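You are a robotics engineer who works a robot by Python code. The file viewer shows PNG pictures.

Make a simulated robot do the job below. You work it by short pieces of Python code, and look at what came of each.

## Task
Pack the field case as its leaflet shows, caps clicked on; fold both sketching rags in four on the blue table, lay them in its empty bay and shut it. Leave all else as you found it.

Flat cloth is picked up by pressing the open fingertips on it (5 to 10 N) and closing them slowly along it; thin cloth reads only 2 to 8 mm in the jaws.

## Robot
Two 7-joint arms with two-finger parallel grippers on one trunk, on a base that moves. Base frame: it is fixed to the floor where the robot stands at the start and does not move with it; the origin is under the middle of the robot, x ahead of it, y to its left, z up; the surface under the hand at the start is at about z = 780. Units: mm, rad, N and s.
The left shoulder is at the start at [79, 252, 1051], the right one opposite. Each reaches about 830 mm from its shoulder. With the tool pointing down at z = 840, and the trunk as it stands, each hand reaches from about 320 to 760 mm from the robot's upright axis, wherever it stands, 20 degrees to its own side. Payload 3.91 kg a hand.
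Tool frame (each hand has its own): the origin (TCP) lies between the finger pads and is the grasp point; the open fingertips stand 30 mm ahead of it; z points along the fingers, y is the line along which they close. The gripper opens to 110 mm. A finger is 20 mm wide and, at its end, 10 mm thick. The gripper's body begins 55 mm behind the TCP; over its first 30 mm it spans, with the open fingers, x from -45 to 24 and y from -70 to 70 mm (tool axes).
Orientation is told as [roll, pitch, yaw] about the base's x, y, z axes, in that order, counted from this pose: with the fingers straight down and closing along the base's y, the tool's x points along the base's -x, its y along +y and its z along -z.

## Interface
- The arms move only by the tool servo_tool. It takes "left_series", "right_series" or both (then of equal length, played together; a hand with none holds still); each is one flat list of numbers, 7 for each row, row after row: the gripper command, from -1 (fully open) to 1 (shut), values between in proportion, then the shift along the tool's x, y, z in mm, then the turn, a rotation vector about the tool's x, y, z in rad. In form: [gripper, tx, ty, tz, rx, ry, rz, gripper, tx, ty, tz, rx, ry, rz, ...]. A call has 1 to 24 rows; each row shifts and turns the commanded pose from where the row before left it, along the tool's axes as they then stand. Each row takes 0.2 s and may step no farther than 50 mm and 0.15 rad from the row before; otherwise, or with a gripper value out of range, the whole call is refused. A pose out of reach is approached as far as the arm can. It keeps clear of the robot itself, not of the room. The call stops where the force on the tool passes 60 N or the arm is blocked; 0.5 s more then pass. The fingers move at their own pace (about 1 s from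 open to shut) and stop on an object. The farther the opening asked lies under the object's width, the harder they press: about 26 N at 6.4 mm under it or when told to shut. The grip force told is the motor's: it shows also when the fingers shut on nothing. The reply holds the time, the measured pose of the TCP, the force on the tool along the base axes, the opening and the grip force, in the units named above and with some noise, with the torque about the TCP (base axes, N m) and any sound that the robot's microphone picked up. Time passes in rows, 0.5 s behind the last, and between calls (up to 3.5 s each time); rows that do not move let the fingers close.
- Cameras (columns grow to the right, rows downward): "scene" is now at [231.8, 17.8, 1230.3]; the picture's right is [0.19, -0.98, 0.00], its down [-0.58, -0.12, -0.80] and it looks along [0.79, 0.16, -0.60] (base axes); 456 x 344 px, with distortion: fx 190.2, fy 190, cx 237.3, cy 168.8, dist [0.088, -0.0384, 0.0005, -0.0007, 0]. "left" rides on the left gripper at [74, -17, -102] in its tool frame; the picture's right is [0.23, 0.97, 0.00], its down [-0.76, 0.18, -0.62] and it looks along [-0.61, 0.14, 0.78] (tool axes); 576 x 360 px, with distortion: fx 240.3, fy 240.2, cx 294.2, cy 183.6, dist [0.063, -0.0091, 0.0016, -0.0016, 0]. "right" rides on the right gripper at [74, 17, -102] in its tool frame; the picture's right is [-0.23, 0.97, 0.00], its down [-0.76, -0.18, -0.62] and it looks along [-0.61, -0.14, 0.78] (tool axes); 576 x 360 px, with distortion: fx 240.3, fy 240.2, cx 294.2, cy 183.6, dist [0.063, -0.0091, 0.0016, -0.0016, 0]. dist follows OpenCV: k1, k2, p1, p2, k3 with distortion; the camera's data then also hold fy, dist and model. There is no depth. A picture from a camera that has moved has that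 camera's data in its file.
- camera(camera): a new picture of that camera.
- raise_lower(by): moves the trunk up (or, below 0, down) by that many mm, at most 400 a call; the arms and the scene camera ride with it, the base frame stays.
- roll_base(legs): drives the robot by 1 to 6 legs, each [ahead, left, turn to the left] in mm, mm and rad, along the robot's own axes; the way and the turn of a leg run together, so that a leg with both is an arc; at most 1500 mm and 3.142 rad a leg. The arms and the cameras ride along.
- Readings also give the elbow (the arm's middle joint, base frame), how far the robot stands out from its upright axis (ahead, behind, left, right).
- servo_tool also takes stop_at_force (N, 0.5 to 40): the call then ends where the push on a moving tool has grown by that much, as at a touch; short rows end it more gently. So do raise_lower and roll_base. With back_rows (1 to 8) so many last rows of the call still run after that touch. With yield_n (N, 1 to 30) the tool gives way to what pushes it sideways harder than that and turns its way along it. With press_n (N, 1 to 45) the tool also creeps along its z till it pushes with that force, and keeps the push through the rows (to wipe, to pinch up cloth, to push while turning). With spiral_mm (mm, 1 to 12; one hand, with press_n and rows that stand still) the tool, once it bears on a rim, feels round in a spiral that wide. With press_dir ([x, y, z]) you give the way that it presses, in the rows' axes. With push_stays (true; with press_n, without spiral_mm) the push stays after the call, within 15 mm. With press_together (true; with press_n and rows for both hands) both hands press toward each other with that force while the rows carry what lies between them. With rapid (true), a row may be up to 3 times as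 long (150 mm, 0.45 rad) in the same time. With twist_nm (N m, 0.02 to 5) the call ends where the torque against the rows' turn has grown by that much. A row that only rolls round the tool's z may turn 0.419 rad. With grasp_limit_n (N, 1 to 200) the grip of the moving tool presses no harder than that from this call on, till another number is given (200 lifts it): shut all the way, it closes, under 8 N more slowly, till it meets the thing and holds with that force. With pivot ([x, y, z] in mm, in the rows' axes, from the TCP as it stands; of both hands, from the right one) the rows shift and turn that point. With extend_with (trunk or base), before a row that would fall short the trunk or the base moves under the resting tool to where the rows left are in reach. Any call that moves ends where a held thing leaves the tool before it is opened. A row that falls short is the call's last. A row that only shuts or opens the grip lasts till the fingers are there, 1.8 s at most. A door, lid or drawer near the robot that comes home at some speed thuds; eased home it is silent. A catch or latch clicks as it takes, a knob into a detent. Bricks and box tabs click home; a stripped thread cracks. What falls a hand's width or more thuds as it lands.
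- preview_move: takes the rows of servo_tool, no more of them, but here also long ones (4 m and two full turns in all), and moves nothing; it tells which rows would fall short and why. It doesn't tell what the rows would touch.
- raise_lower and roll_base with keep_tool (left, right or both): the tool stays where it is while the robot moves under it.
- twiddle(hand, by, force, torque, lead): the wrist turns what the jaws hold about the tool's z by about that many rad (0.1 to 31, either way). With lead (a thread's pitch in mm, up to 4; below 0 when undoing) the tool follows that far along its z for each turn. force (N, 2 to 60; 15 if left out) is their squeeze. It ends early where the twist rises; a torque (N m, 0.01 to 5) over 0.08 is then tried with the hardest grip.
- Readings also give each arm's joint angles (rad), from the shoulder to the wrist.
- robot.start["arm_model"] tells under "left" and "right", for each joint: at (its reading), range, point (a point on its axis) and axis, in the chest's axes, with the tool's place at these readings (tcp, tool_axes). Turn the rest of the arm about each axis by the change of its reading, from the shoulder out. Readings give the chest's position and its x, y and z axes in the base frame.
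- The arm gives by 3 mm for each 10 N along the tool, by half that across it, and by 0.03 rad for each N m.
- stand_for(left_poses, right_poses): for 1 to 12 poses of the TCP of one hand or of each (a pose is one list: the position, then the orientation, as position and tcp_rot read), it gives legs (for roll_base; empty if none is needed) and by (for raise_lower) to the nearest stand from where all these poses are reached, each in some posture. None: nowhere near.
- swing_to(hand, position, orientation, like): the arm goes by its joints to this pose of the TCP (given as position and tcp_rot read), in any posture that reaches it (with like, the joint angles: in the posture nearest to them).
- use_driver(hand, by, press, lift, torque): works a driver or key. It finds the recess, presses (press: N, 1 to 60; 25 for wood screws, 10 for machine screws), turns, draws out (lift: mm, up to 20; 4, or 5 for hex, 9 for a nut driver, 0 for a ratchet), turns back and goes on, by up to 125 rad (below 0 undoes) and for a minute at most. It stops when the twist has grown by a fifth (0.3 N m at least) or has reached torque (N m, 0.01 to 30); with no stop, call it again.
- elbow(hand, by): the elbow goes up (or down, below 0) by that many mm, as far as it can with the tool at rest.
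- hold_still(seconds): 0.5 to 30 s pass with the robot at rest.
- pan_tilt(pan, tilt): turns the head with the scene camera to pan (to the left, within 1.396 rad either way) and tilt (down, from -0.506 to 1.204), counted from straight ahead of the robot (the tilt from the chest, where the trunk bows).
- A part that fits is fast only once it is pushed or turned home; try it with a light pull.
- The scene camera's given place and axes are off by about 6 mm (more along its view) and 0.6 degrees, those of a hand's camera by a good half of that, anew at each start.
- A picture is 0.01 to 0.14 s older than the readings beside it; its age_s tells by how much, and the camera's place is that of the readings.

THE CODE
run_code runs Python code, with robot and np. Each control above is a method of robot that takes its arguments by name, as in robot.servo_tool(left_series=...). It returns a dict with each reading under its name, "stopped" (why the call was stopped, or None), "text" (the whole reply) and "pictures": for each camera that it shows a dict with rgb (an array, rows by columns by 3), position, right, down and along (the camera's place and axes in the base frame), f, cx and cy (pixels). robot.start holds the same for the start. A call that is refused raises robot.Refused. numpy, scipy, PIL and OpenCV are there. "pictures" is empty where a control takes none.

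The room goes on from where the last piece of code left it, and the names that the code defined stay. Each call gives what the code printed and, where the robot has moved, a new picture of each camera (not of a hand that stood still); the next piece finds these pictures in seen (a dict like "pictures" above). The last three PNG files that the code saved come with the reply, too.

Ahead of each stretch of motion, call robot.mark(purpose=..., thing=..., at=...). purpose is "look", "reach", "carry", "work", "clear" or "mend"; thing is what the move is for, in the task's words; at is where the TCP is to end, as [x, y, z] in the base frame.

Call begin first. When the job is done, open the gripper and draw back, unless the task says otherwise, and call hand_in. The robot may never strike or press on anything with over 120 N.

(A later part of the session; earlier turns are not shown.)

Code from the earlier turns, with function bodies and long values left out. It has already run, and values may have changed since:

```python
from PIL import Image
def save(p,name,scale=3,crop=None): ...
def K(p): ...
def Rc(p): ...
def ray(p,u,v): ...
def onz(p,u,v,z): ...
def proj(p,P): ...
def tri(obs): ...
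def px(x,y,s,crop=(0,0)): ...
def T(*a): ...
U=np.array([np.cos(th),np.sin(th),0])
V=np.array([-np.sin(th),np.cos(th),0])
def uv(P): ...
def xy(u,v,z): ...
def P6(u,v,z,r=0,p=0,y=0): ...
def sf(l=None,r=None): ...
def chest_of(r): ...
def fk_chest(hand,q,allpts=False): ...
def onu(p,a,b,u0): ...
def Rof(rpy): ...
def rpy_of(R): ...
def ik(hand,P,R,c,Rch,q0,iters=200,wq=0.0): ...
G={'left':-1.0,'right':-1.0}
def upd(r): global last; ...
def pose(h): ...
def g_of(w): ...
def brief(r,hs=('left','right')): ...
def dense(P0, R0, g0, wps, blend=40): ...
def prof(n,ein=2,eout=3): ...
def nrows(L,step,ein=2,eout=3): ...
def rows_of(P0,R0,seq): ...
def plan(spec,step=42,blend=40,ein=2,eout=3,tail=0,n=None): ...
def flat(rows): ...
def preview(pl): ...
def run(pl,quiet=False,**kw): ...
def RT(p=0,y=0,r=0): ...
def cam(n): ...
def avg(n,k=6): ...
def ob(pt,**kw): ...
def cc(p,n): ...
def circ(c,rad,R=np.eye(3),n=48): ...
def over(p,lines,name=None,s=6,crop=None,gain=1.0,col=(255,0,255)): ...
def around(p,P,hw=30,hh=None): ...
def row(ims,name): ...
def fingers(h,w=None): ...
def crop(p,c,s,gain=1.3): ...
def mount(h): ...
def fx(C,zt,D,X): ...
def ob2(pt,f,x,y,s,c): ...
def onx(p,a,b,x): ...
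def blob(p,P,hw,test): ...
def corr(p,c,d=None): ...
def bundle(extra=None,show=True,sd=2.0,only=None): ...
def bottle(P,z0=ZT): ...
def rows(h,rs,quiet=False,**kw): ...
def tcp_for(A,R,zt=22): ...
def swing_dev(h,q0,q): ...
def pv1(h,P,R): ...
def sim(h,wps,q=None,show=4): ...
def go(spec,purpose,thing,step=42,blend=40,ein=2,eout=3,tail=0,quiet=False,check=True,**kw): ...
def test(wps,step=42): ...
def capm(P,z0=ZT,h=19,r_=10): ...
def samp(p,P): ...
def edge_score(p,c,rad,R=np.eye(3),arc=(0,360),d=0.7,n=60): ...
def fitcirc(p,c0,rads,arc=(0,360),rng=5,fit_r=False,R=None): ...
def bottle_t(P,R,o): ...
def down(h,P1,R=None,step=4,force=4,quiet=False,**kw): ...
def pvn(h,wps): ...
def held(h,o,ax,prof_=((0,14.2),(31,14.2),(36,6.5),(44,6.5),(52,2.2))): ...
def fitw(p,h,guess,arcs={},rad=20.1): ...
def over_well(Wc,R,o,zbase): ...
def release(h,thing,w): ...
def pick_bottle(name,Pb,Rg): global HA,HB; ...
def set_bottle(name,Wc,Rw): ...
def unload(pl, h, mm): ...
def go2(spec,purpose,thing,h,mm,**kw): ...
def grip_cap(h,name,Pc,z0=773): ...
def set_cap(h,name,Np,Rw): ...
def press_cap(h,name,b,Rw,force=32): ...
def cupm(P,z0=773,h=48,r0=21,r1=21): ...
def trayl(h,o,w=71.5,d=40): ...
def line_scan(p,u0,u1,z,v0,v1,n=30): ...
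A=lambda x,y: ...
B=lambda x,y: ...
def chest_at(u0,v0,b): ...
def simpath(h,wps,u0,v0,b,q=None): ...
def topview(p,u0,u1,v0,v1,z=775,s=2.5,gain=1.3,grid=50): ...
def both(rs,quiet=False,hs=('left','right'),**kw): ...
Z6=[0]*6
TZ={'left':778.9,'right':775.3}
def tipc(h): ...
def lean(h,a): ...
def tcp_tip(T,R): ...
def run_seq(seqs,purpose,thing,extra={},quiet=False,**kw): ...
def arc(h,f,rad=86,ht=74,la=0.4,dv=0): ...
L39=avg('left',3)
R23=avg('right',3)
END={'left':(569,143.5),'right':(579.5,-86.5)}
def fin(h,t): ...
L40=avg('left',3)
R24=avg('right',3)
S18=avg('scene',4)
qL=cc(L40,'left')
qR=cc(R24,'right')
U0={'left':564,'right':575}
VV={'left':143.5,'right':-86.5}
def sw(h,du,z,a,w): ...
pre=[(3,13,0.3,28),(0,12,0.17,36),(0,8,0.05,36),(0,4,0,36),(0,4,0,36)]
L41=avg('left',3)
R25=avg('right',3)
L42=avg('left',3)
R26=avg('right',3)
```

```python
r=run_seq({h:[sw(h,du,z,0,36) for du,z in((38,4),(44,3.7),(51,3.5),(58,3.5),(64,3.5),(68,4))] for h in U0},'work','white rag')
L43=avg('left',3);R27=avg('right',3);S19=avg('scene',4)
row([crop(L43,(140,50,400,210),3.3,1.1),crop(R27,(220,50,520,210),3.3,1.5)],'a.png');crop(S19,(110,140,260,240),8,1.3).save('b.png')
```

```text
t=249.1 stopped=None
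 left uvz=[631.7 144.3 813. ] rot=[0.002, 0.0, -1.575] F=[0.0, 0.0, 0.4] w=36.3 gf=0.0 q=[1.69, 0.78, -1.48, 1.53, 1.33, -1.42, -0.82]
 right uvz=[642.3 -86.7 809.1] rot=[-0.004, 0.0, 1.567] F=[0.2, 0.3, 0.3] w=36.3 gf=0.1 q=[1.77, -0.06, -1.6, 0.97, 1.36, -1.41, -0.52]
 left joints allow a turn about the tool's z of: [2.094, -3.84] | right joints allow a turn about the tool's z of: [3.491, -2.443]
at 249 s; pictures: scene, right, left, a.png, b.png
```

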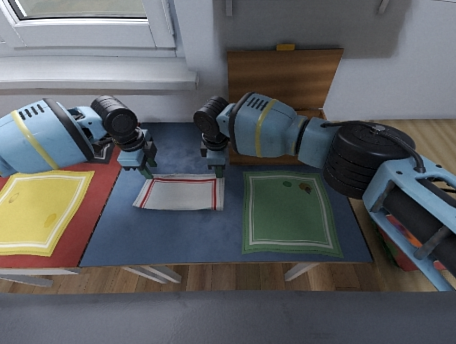

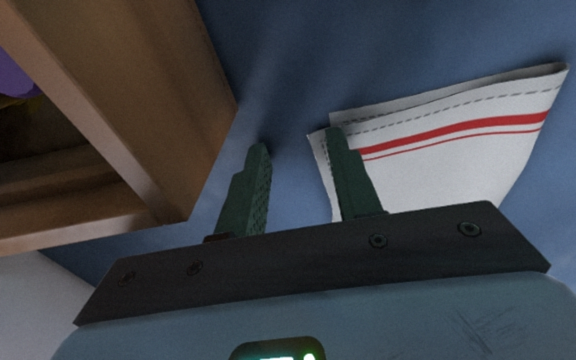

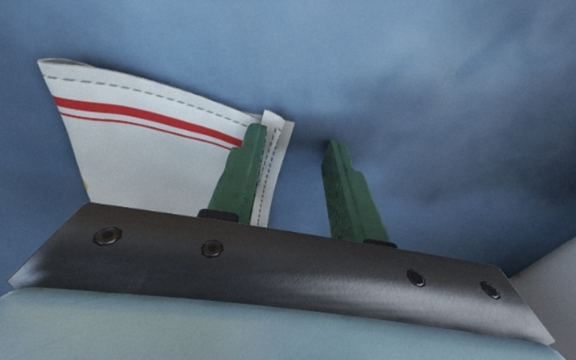

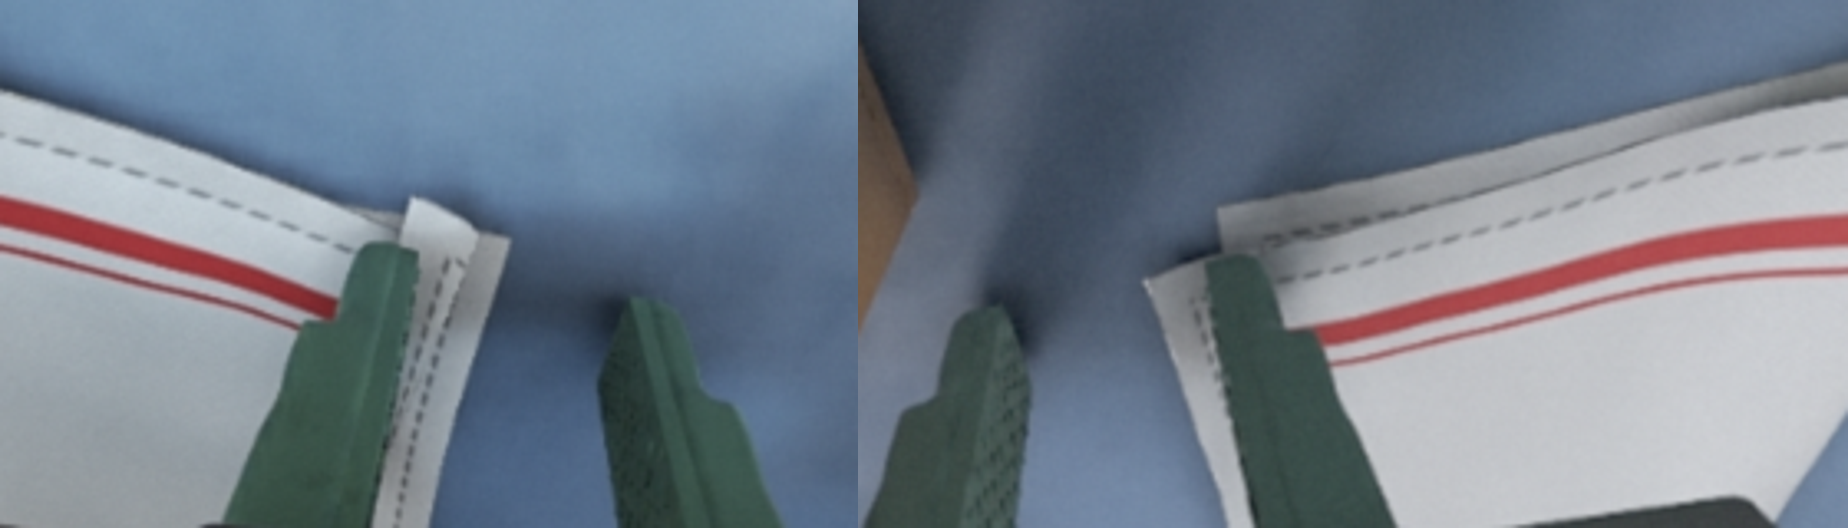

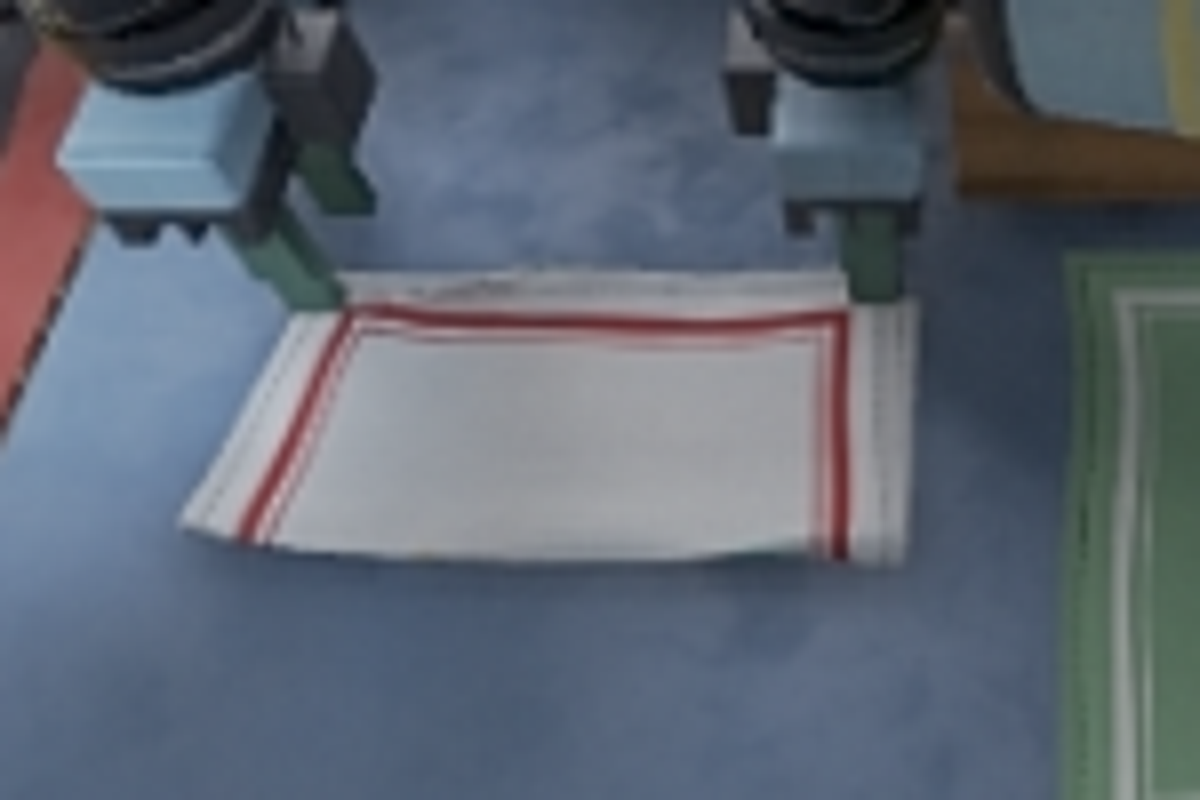

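```python
Pl=pose('left')[0];Pr=pose('right')[0]
r=go({'left':[(Pl+U*7+[0,0,5],None,None),(Pl+U*12+[0,0,22],None,None),(xy(562,150,862),RT(0,0),g_of(26))],
      'right':[(Pr+U*3+[0,0,6],None,None),(Pr+[0,0,30],None,None),(xy(575,-190,875),RT(0,0.7),g_of(30))]},'clear','white rag',step=35,blend=8,ein=4)
L44=avg('left',4);S20=avg('scene',5);R28=avg('right',3)
topview(cc(S20,'scene'),450,680,-140,200,s=4).save('a.png');topview(cc(L44,'left'),470,660,20,200,z=778,s=5,grid=20,gain=1.0).save('b.png')
```

```text
t=253.4 stopped=None
 left uvz=[562.8 150.  861.8] rot=[0.0, 0.003, 0.005] F=[0.0, -0.2, 0.4] w=27.3 gf=0.0 q=[1.65, 0.96, -1.36, 1.88, 1.34, -1.54, 0.91]
 right uvz=[ 575.7 -190.3  874.5] rot=[0.002, -0.002, 0.706] F=[0.2, 0.3, 0.4] w=30.4 gf=0.1 q=[1.83, 0.37, -1.53, 1.66, 1.38, -1.55, 0.58]
 left joints allow a turn about the tool's z of: [3.84, -2.094] | right joints allow a turn about the tool's z of: [2.443, -3.491]
at 253 s; pictures: scene, right, left, a.png, b.png
```

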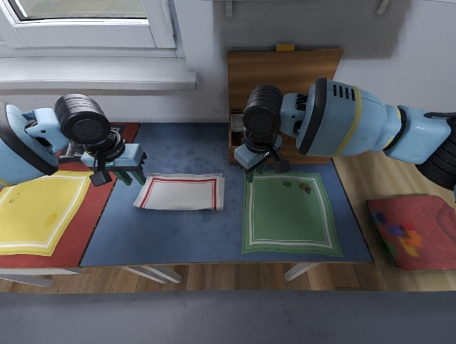

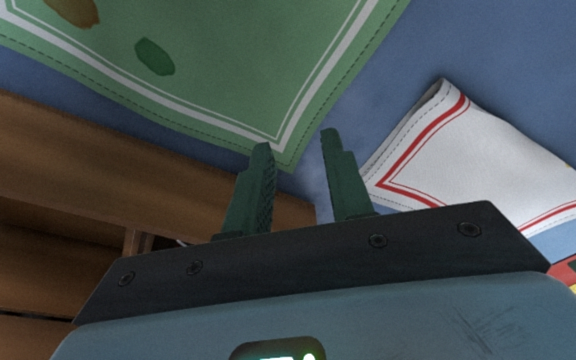

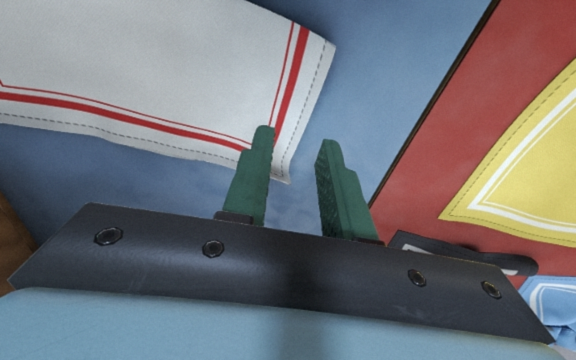

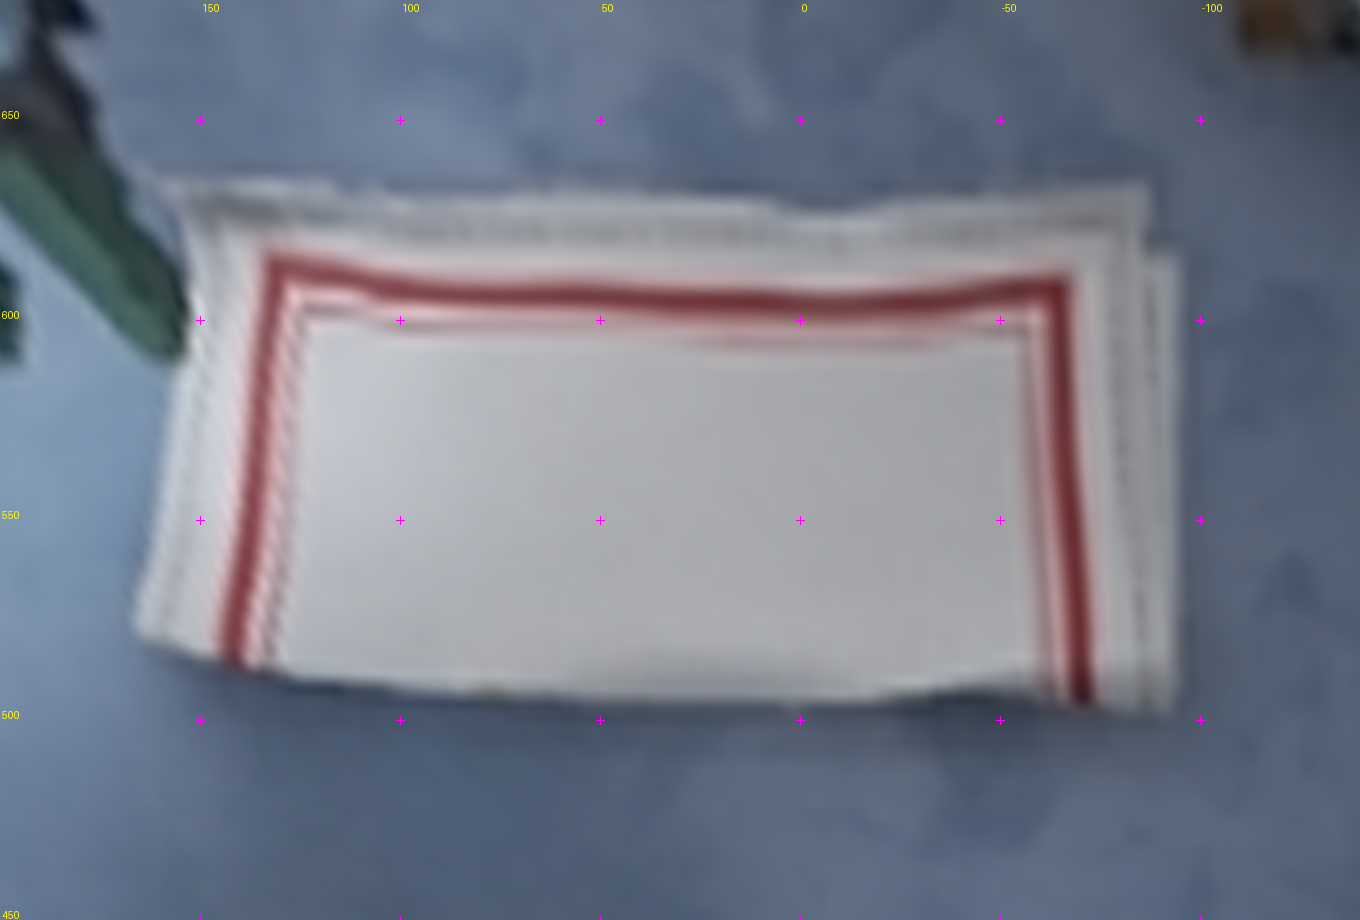

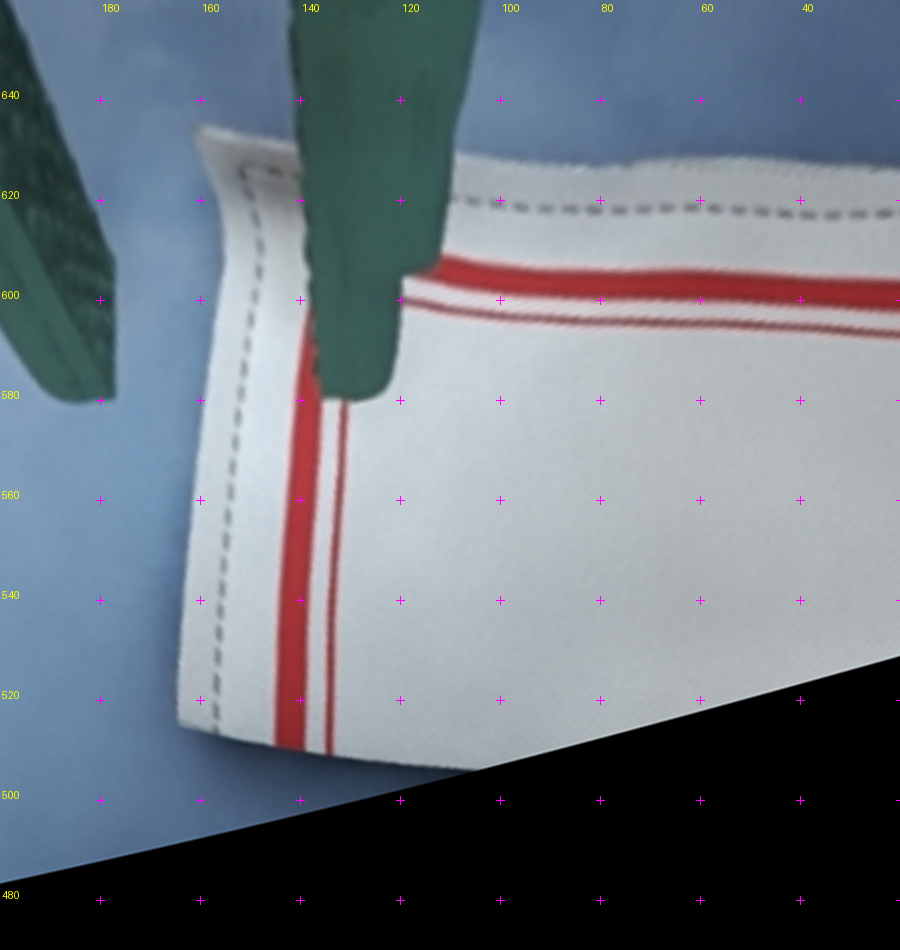

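```python
Rp=RT(0,0.06,-0.045);Tp=tcp_tip(xy(564,146,784),Rp)
r=go({'left':[(Tp+[0,0,14],Rp,g_of(32)),(Tp,Rp,None)]},'reach','white rag',step=20,ein=1,eout=2)
robot.mark(purpose="work", thing="white rag", at=list(Tp-[0,0,5]))
r=both([[G['left']]+Z6]*4,hs=('left',),press_n=7)
L45=avg('left',3)
r=both([[g_of(w)]+Z6 for w in(27,22,17,12,6)]+[[1]+Z6]*2,hs=('left',),press_n=7)
L46=avg('left',3);S21=avg('scene',4)
row([crop(L45,(220,50,380,200),5,1.1),crop(L46,(220,50,380,200),5,1.1)],'a.png')
```

```text
t=254.6 stopped=None
 left uvz=[564.2 147.2 813.4] rot=[-0.051, -0.002, 0.063] F=[0.2, -0.2, 0.3] w=31.3 gf=0.1 q=[1.58, 0.95, -1.4, 1.83, 1.3, -1.4, 0.93]
 left joints allow a turn about the tool's z of: [3.84, -2.094]
t=255.6 stopped=None
 left uvz=[563.8 147.1 808.3] rot=[-0.049, -0.003, 0.061] F=[-0.7, 0.4, 8.6] w=31.3 gf=0.1 q=[1.57, 0.94, -1.4, 1.82, 1.29, -1.4, 0.93]
 left joints allow a turn about the tool's z of: [3.84, -2.094]
t=258.4 stopped=None
 left uvz=[563.6 146.6 807.8] rot=[-0.052, -0.007, 0.056] F=[0.0, 1.0, 6.9] w=2.5 gf=25.8 q=[1.57, 0.94, -1.4, 1.82, 1.28, -1.39, 0.92]
 left joints allow a turn about the tool's z of: [3.84, -2.094]
at 258 s; pictures: scene, left, a.png
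```

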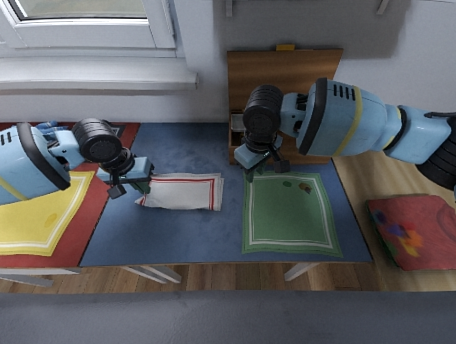

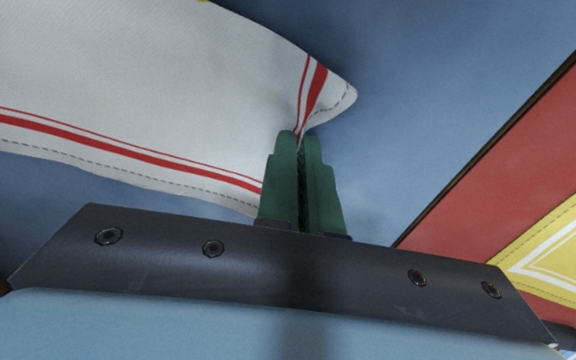

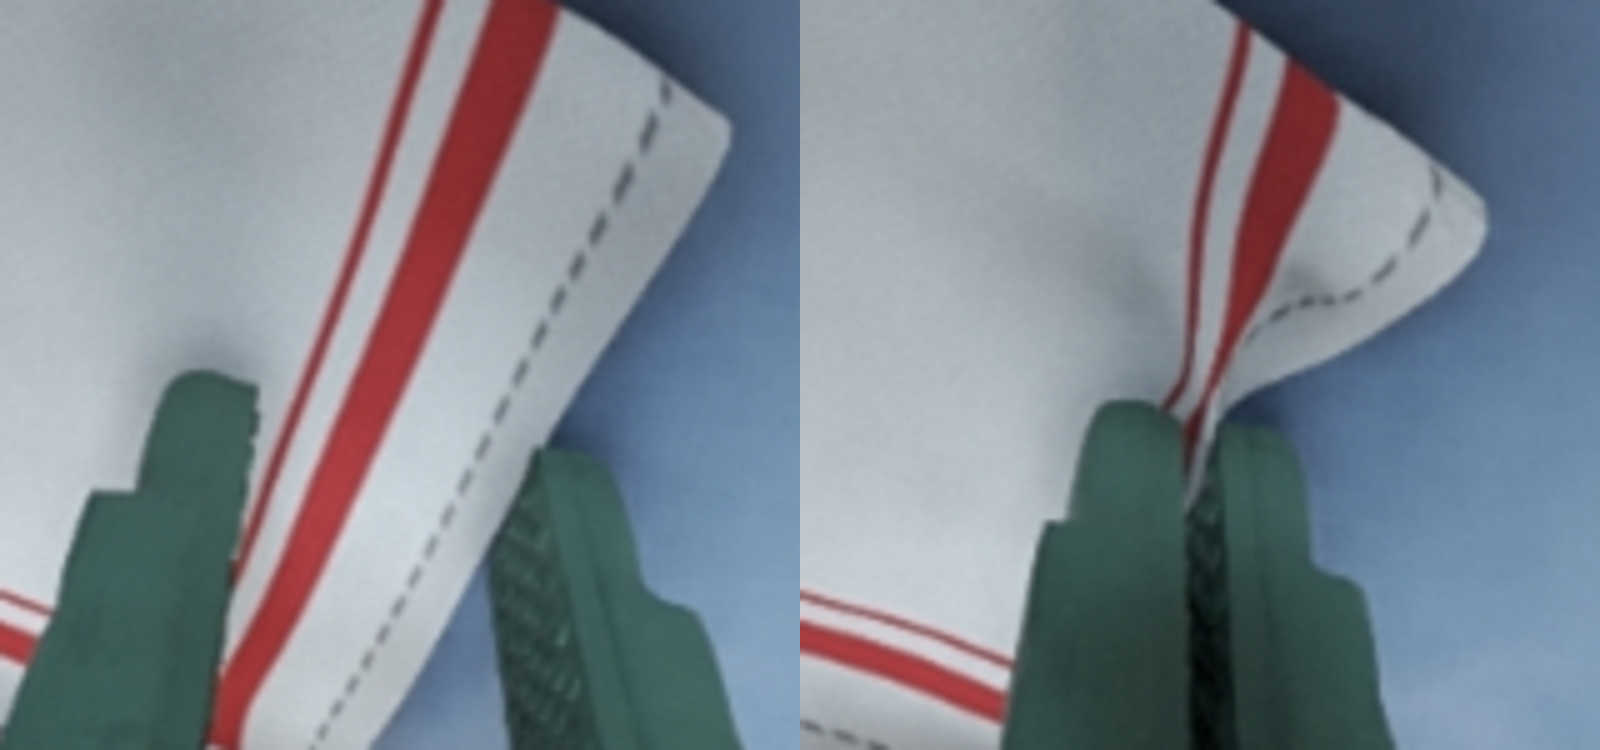

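```python
T1=uv(tipc('left'));print(T1)
def arc2(f,rad=91,ht=80,la=0.4):
    a=np.pi*f;R=RT(0,0.06*(1-f),-0.045*(1-f)+la*max(0,(f-0.3)/0.7))
    return tcp_tip(xy(T1[0],T1[1]-rad*(1-np.cos(a)),T1[2]+ht*np.sin(a)+10*f),R),R,1
print(arc2(1)[1][:,2]@V)
r=run_seq({'left':[arc2(f) for f in 0.55*prof(9,2,2)]},'work','white rag',extra={'left':2.5})
L47=avg('left',3);S22=avg('scene',4);R29=avg('right',3)
crop(S22,(110,130,260,240),8,1.3).save('a.png');row([crop(L47,(60,0,460,240),2.2,1.1),crop(R29,(330,50,576,250),2.6,1.3)],'b.png')
```

```text
[563.9 145.  777.8]
0.3894183423086504
t=260.6 stopped=None
 left uvz=[565.4  35.5 890.7] rot=[0.123, 0.007, 0.033] F=[-0.1, 0.3, 0.1] w=2.5 gf=26.3 q=[1.76, 0.62, -1.41, 1.83, 1.33, -1.74, 1.22]
 left joints allow a turn about the tool's z of: [4.189, -1.745]
at 261 s; pictures: scene, left, a.png, b.png
```

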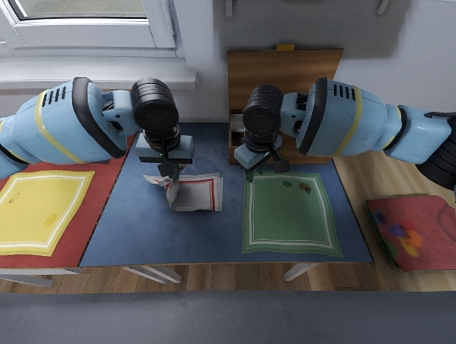

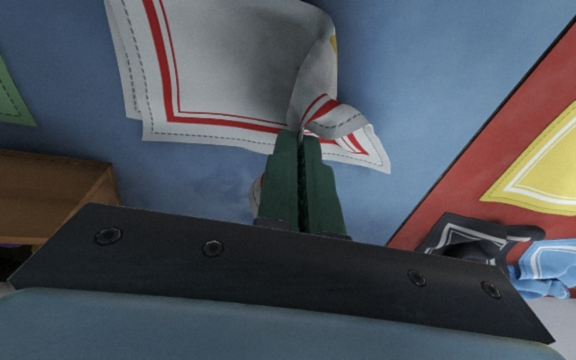

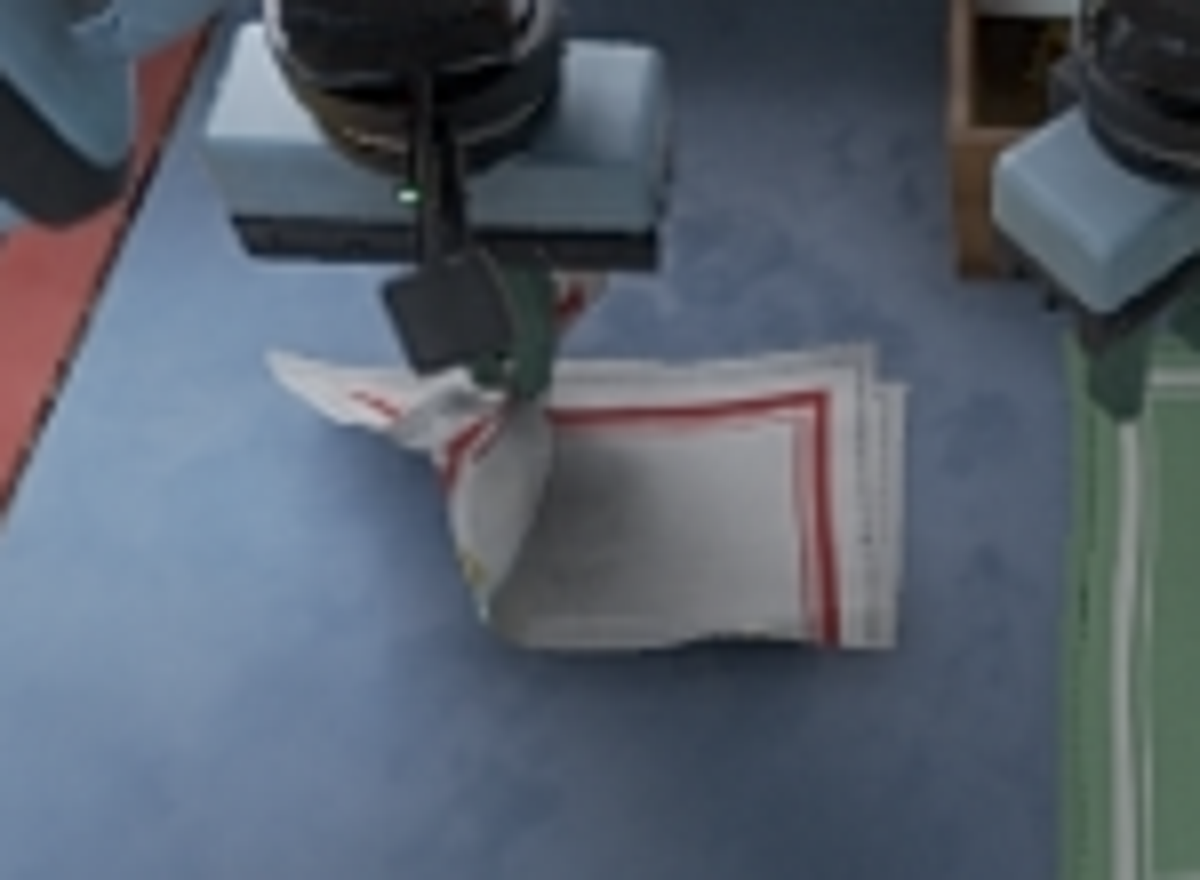

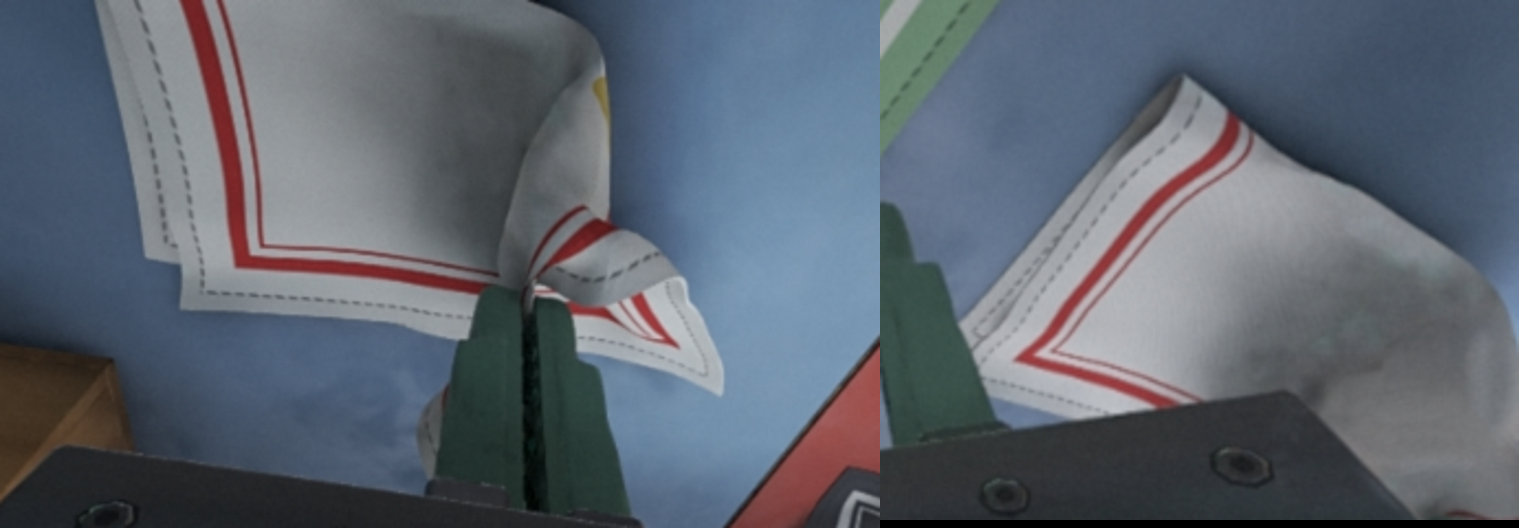

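```python
def back(f):
    a=np.pi*f;R=RT(0,0.06*(1-f),0.123*f/0.55-0.2*(1-f/0.55))
    return tcp_tip(xy(T1[0],T1[1]-91*(1-np.cos(a))+1*(1-f/0.55),T1[2]+80*np.sin(a)+10*f+7*(1-f/0.55)),R),R,1
r=run_seq({'left':[back(f) for f in 0.55*(1-prof(9,2,3))]},'mend','white rag')
r=both([[g_of(30)]+Z6],hs=('left',))
L48=avg('left',3);S23=avg('scene',4)
crop(S23,(110,140,260,240),8,1.3).save('a.png');crop(L48,(150,0,420,220),4,1.1).save('b.png')
```

```text
t=264.0 stopped=None
 left uvz=[563.6 152.8 814.3] rot=[-0.197, 0.0, 0.054] F=[0.1, -0.1, 0.6] w=2.5 gf=26.0 q=[1.52, 1.01, -1.33, 1.81, 1.4, -1.3, 0.82]
 left joints allow a turn about the tool's z of: [3.84, -2.094]
t=264.8 stopped=None
 left uvz=[563.8 152.7 814.5] rot=[-0.197, 0.0, 0.054] F=[0.2, -0.1, 0.6] w=30.4 gf=0.0 q=[1.52, 1.01, -1.33, 1.81, 1.4, -1.3, 0.82]
 left joints allow a turn about the tool's z of: [3.84, -2.094]
at 265 s; pictures: scene, left, a.png, b.png
```

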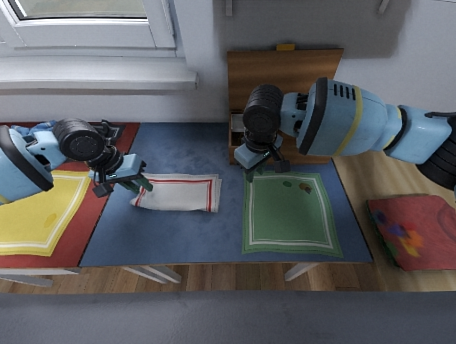

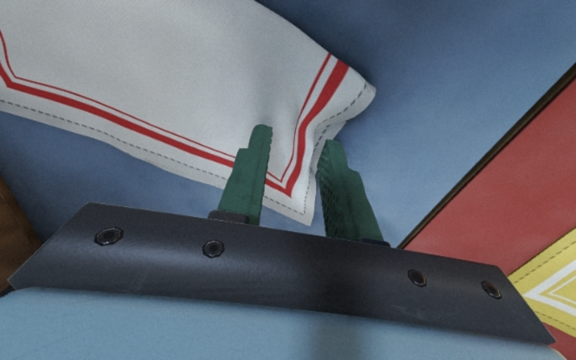

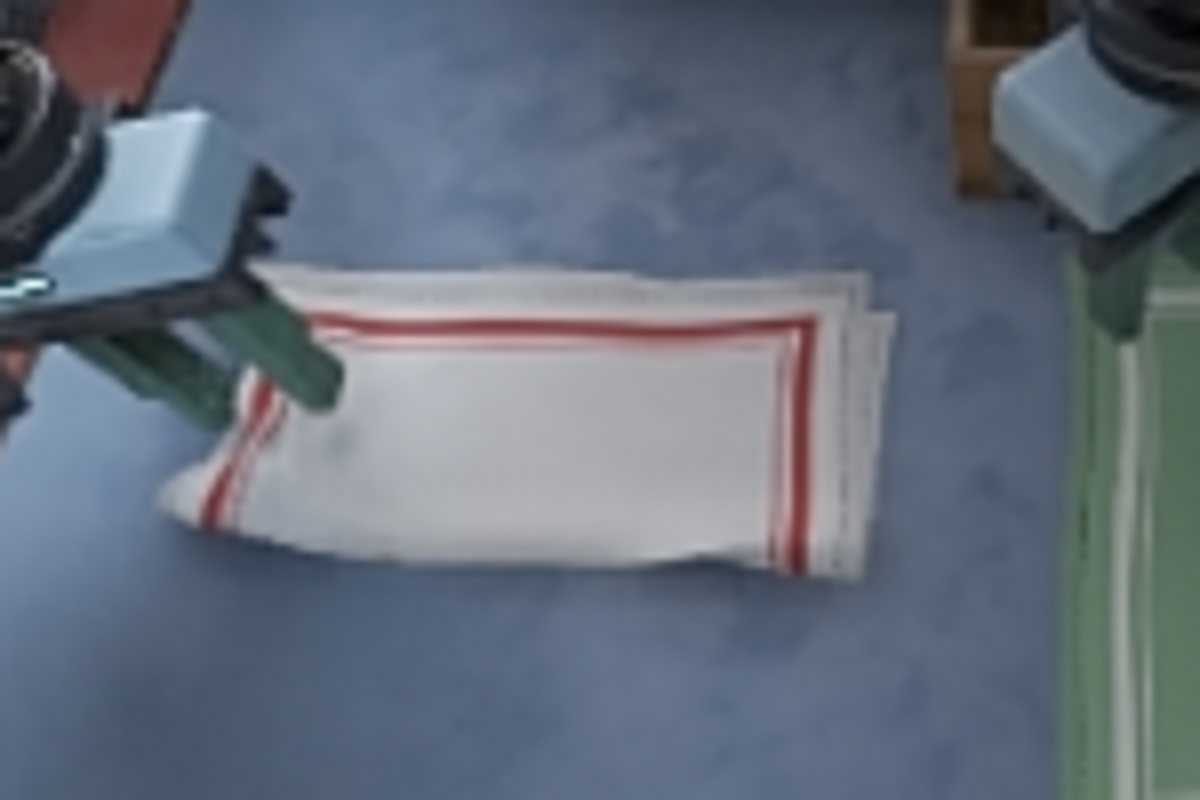

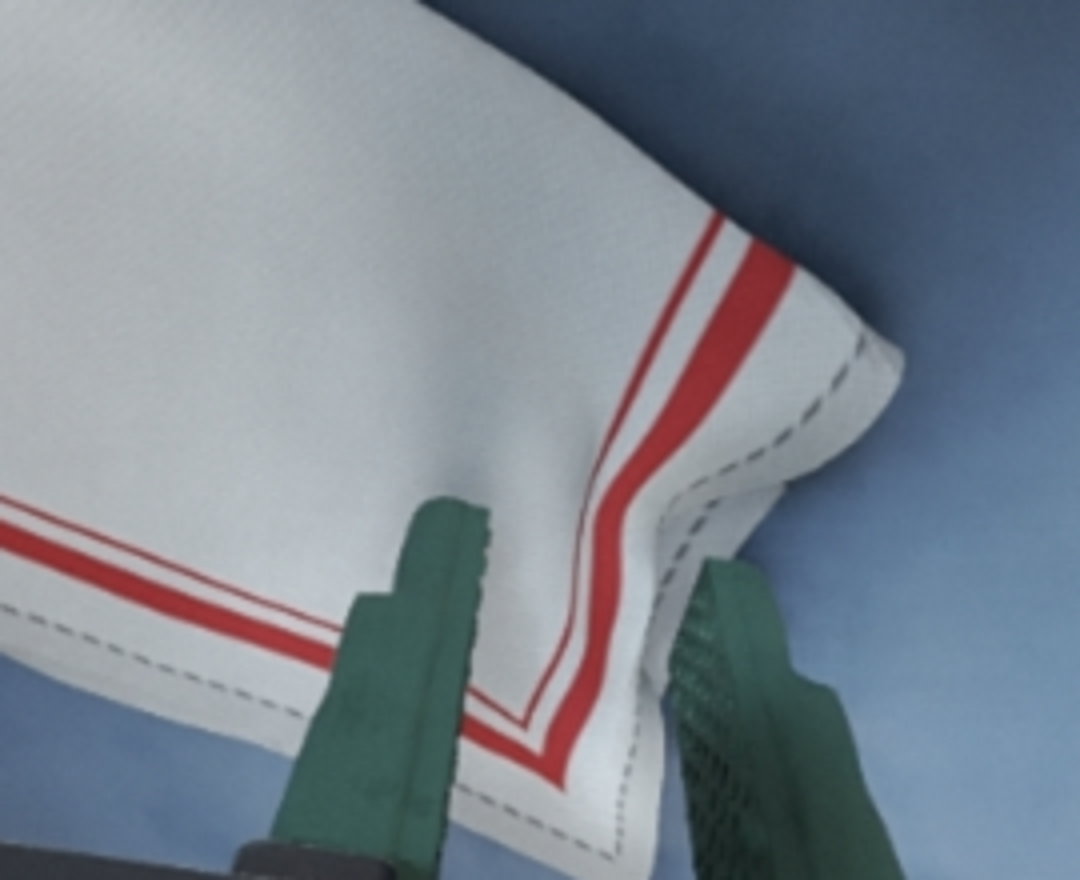

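```python
ims=[topview(cc(s_,'scene'),480,660,-120,200,s=2.6) for s_ in(S20,S21,S23)]
o=Image.new('RGB',(ims[0].width,ims[0].height*3));[o.paste(im,(0,i*im.height)) for i,im in enumerate(ims)];o.save('a.png')
row([topview(cc(l_,'left'),490,650,90,200,z=778,s=5,grid=20,gain=1.0) for l_ in(L45,L46,L48)],'b.png')
```

```text
at 265 s; pictures: a.png, b.png
```

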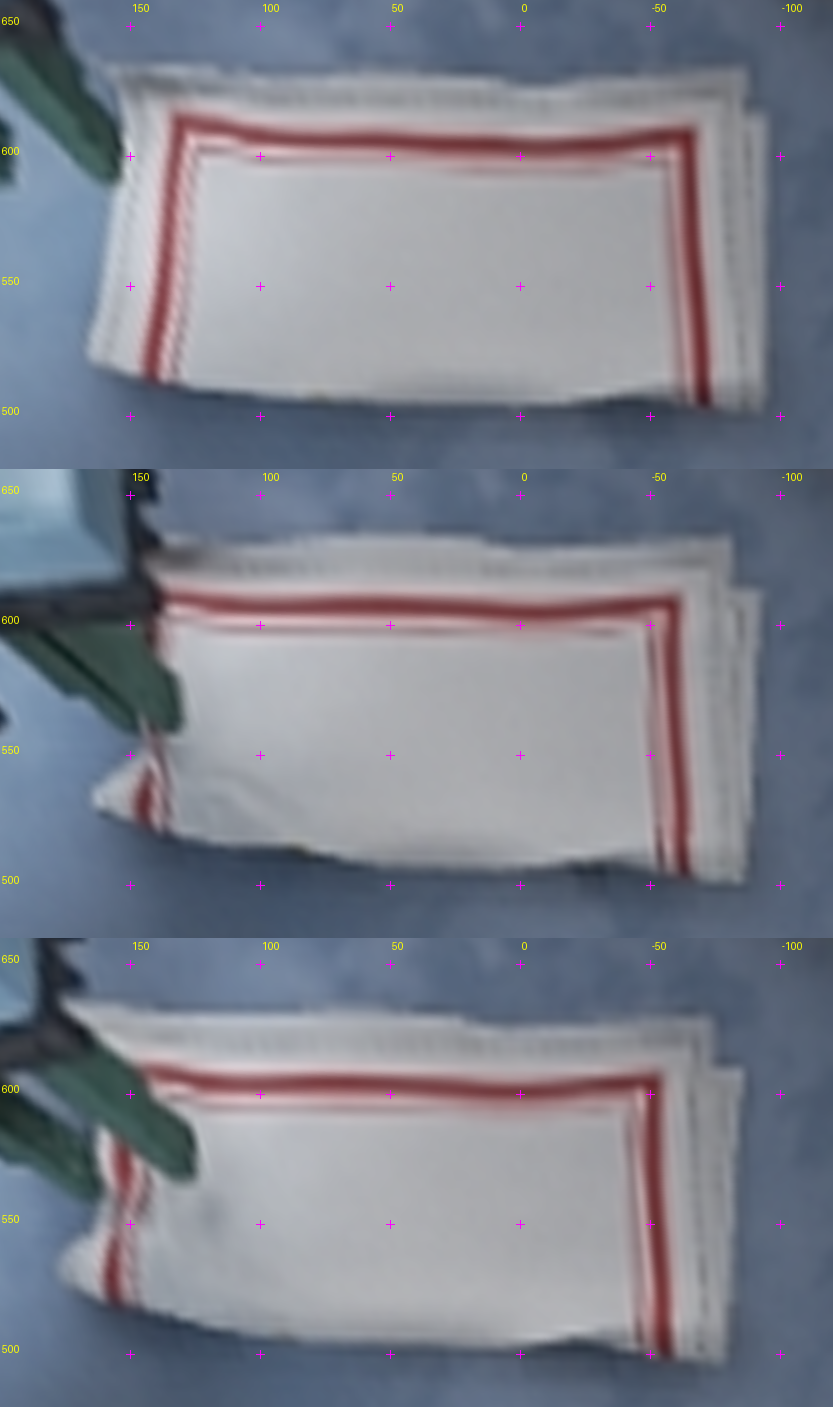

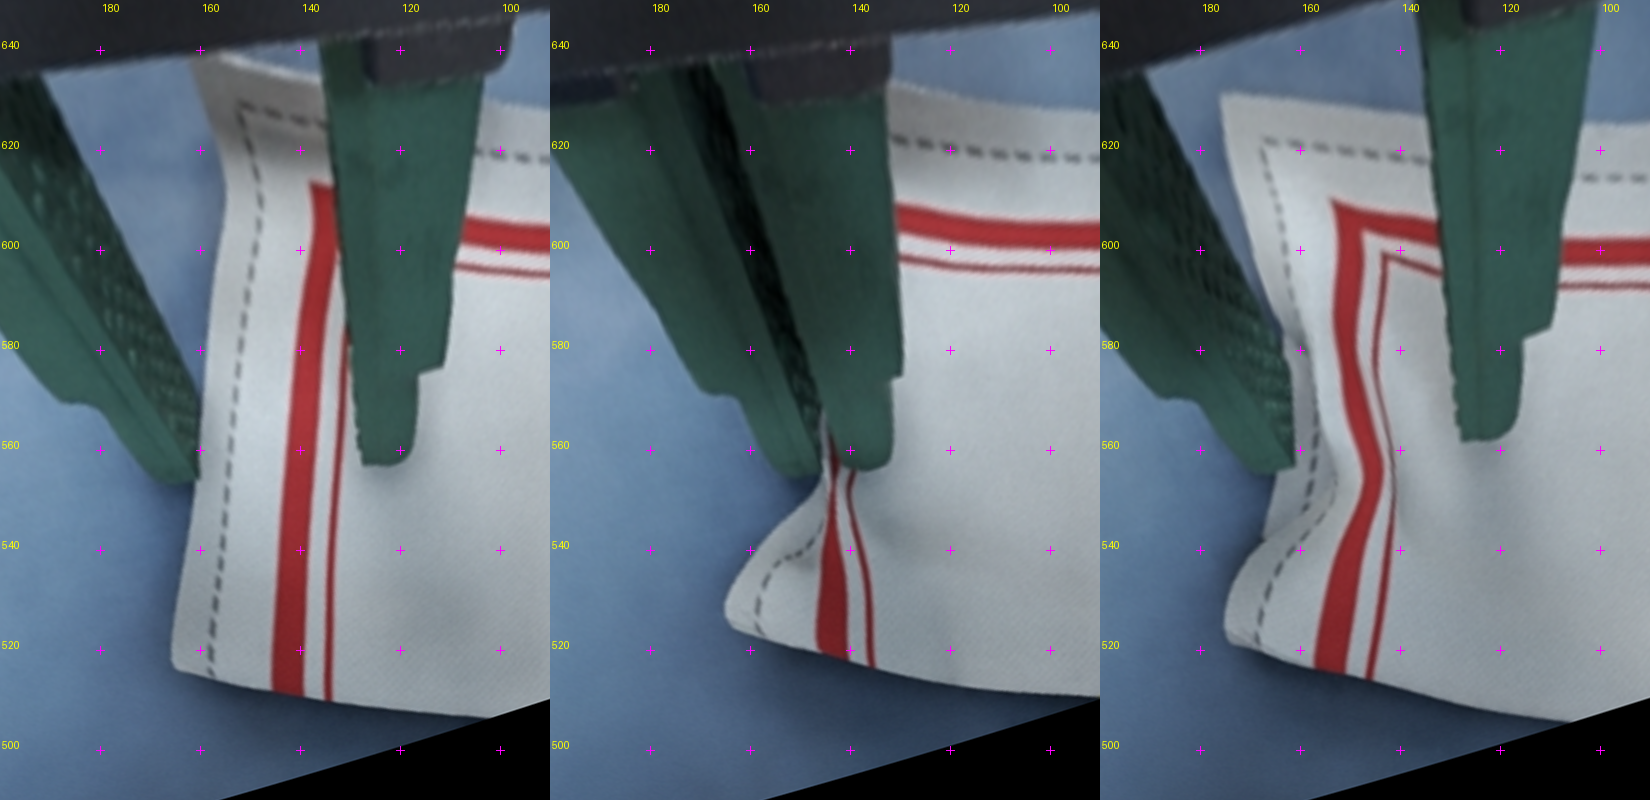

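```python
print('bottom BL (before lay-back)',uv(onz(cc(L47,'left'),*px(723,396,2.2,(60,0)),777)),'bottom BR',uv(onz(cc(L47,'left'),*px(147,259,2.2,(60,0)),776)),'top BR',uv(onz(cc(L47,'left'),*px(181,308,2.2,(60,0)),778)))
Pl=pose('left')[0]
r=go({'left':[(Pl+[0,0,22],RT(0,0,-0.1),None),(xy(628,154,838),RT(),g_of(26))],'right':[(xy(630,-59,838),RT(),g_of(26))]},'mend','white rag',step=30,blend=15)
L49=avg('left',3);R30=avg('right',3)
row([topview(cc(L49,'left'),560,660,80,200,z=778,s=6,grid=20,gain=1.0),topview(cc(R30,'right'),560,660,-120,0,z=776,s=6,grid=20,gain=1.3)],'a.png')
```

```text
bottom BL (before lay-back) [634.8 183.  777. ] bottom BR [614.7 -84.  776. ] top BR [632.8 -74.3 778. ]
t=267.4 stopped=None
 left uvz=[628.2 154.3 838. ] rot=[-0.003, 0.005, 0.001] F=[0.0, -0.1, 0.3] w=27.5 gf=0.1 q=[1.66, 0.81, -1.35, 1.57, 1.32, -1.51, 0.74]
 right uvz=[630.8 -59.4 837.6] rot=[-0.004, 0.007, -0.004] F=[-0.1, 0.2, 0.5] w=27.3 gf=0.0 q=[1.77, -0.12, -1.51, 0.96, 1.31, -1.5, 1.09]
 left joints allow a turn about the tool's z of: [3.665, -2.269] | right joints allow a turn about the tool's z of: [1.92, -4.014]
at 267 s; pictures: scene, right, left, a.png
```

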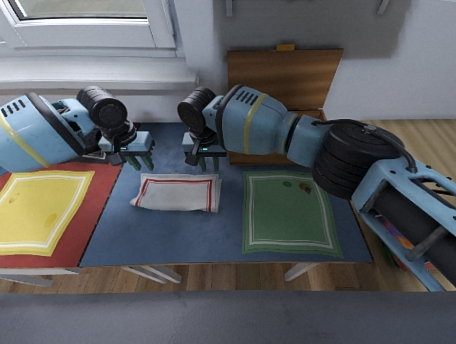

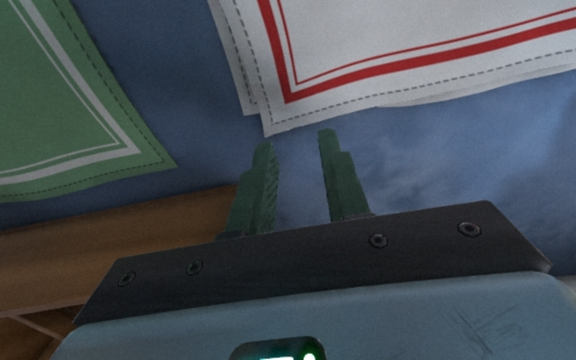

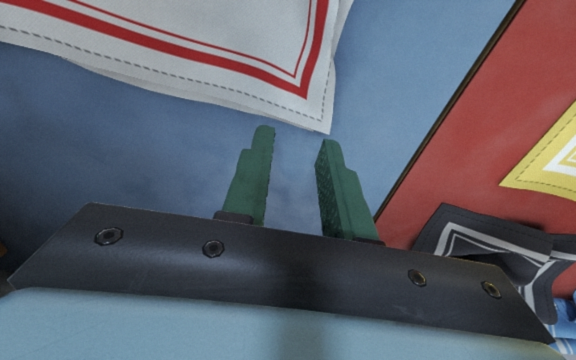

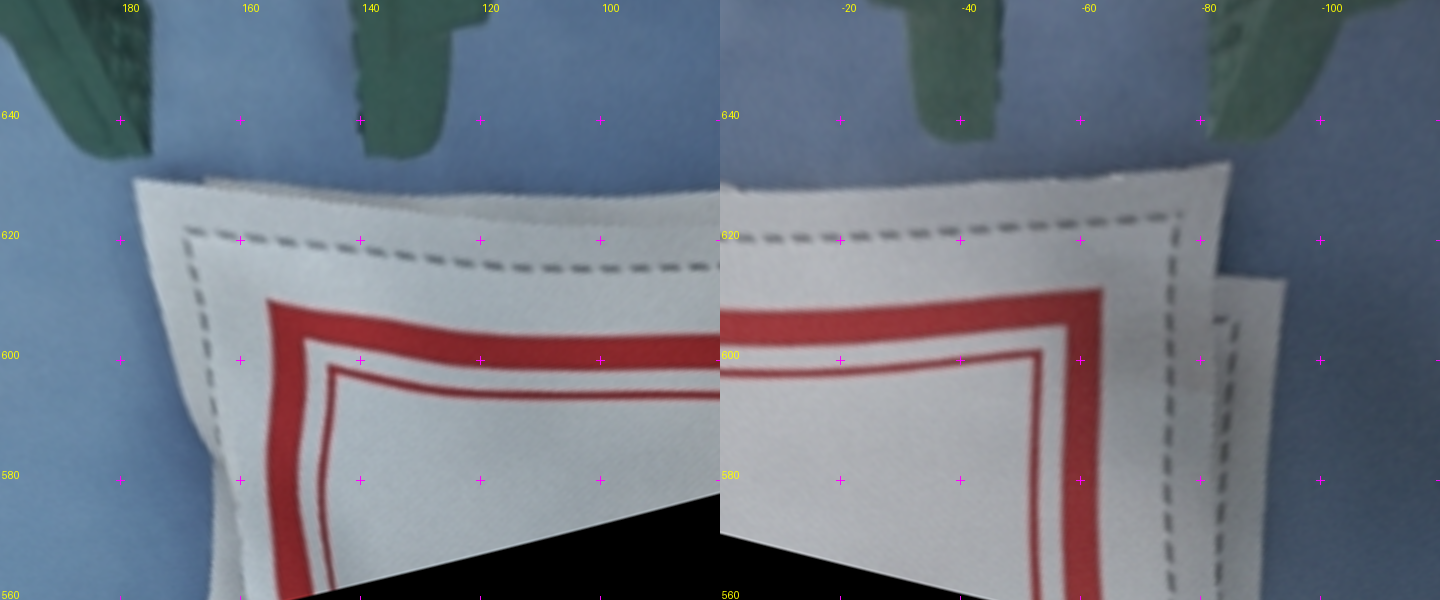

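```python
ps=avg('scene',4); pl=avg('left',4); pr=avg('right',4)
print(pose('left'),pose('right'))
```

```text
(array([582.8, 280.7, 838. ]), array([[-1. , -0.2, -0. ],
       [-0.2,  1. , -0. ],
       [ 0. , -0. , -1. ]])) (array([629.5,  72.1, 837.6]), array([[-1. , -0.2, -0. ],
       [-0.2,  1. , -0. ],
       [ 0. , -0. , -1. ]]))
at 267 s; pictures: none, as the robot has not moved
```

```python
save(crop(ps,(0,0,456,344),3,1.2),'a.png')
save(crop(pl,(0,0,576,360),2,1.2),'b.png')
save(crop(pr,(0,0,576,360),2,1.2),'c.png')
```

```text
at 267 s; pictures: none, as the robot has not moved
```

```python
crop(ps,(0,0,456,344),3,1.2).save('a.png')
crop(pl,(0,0,576,360),2,1.2).save('b.png')
crop(pr,(0,0,576,360),2,1.2).save('c.png')
```

```text
at 267 s; pictures: a.png, b.png, c.png
```

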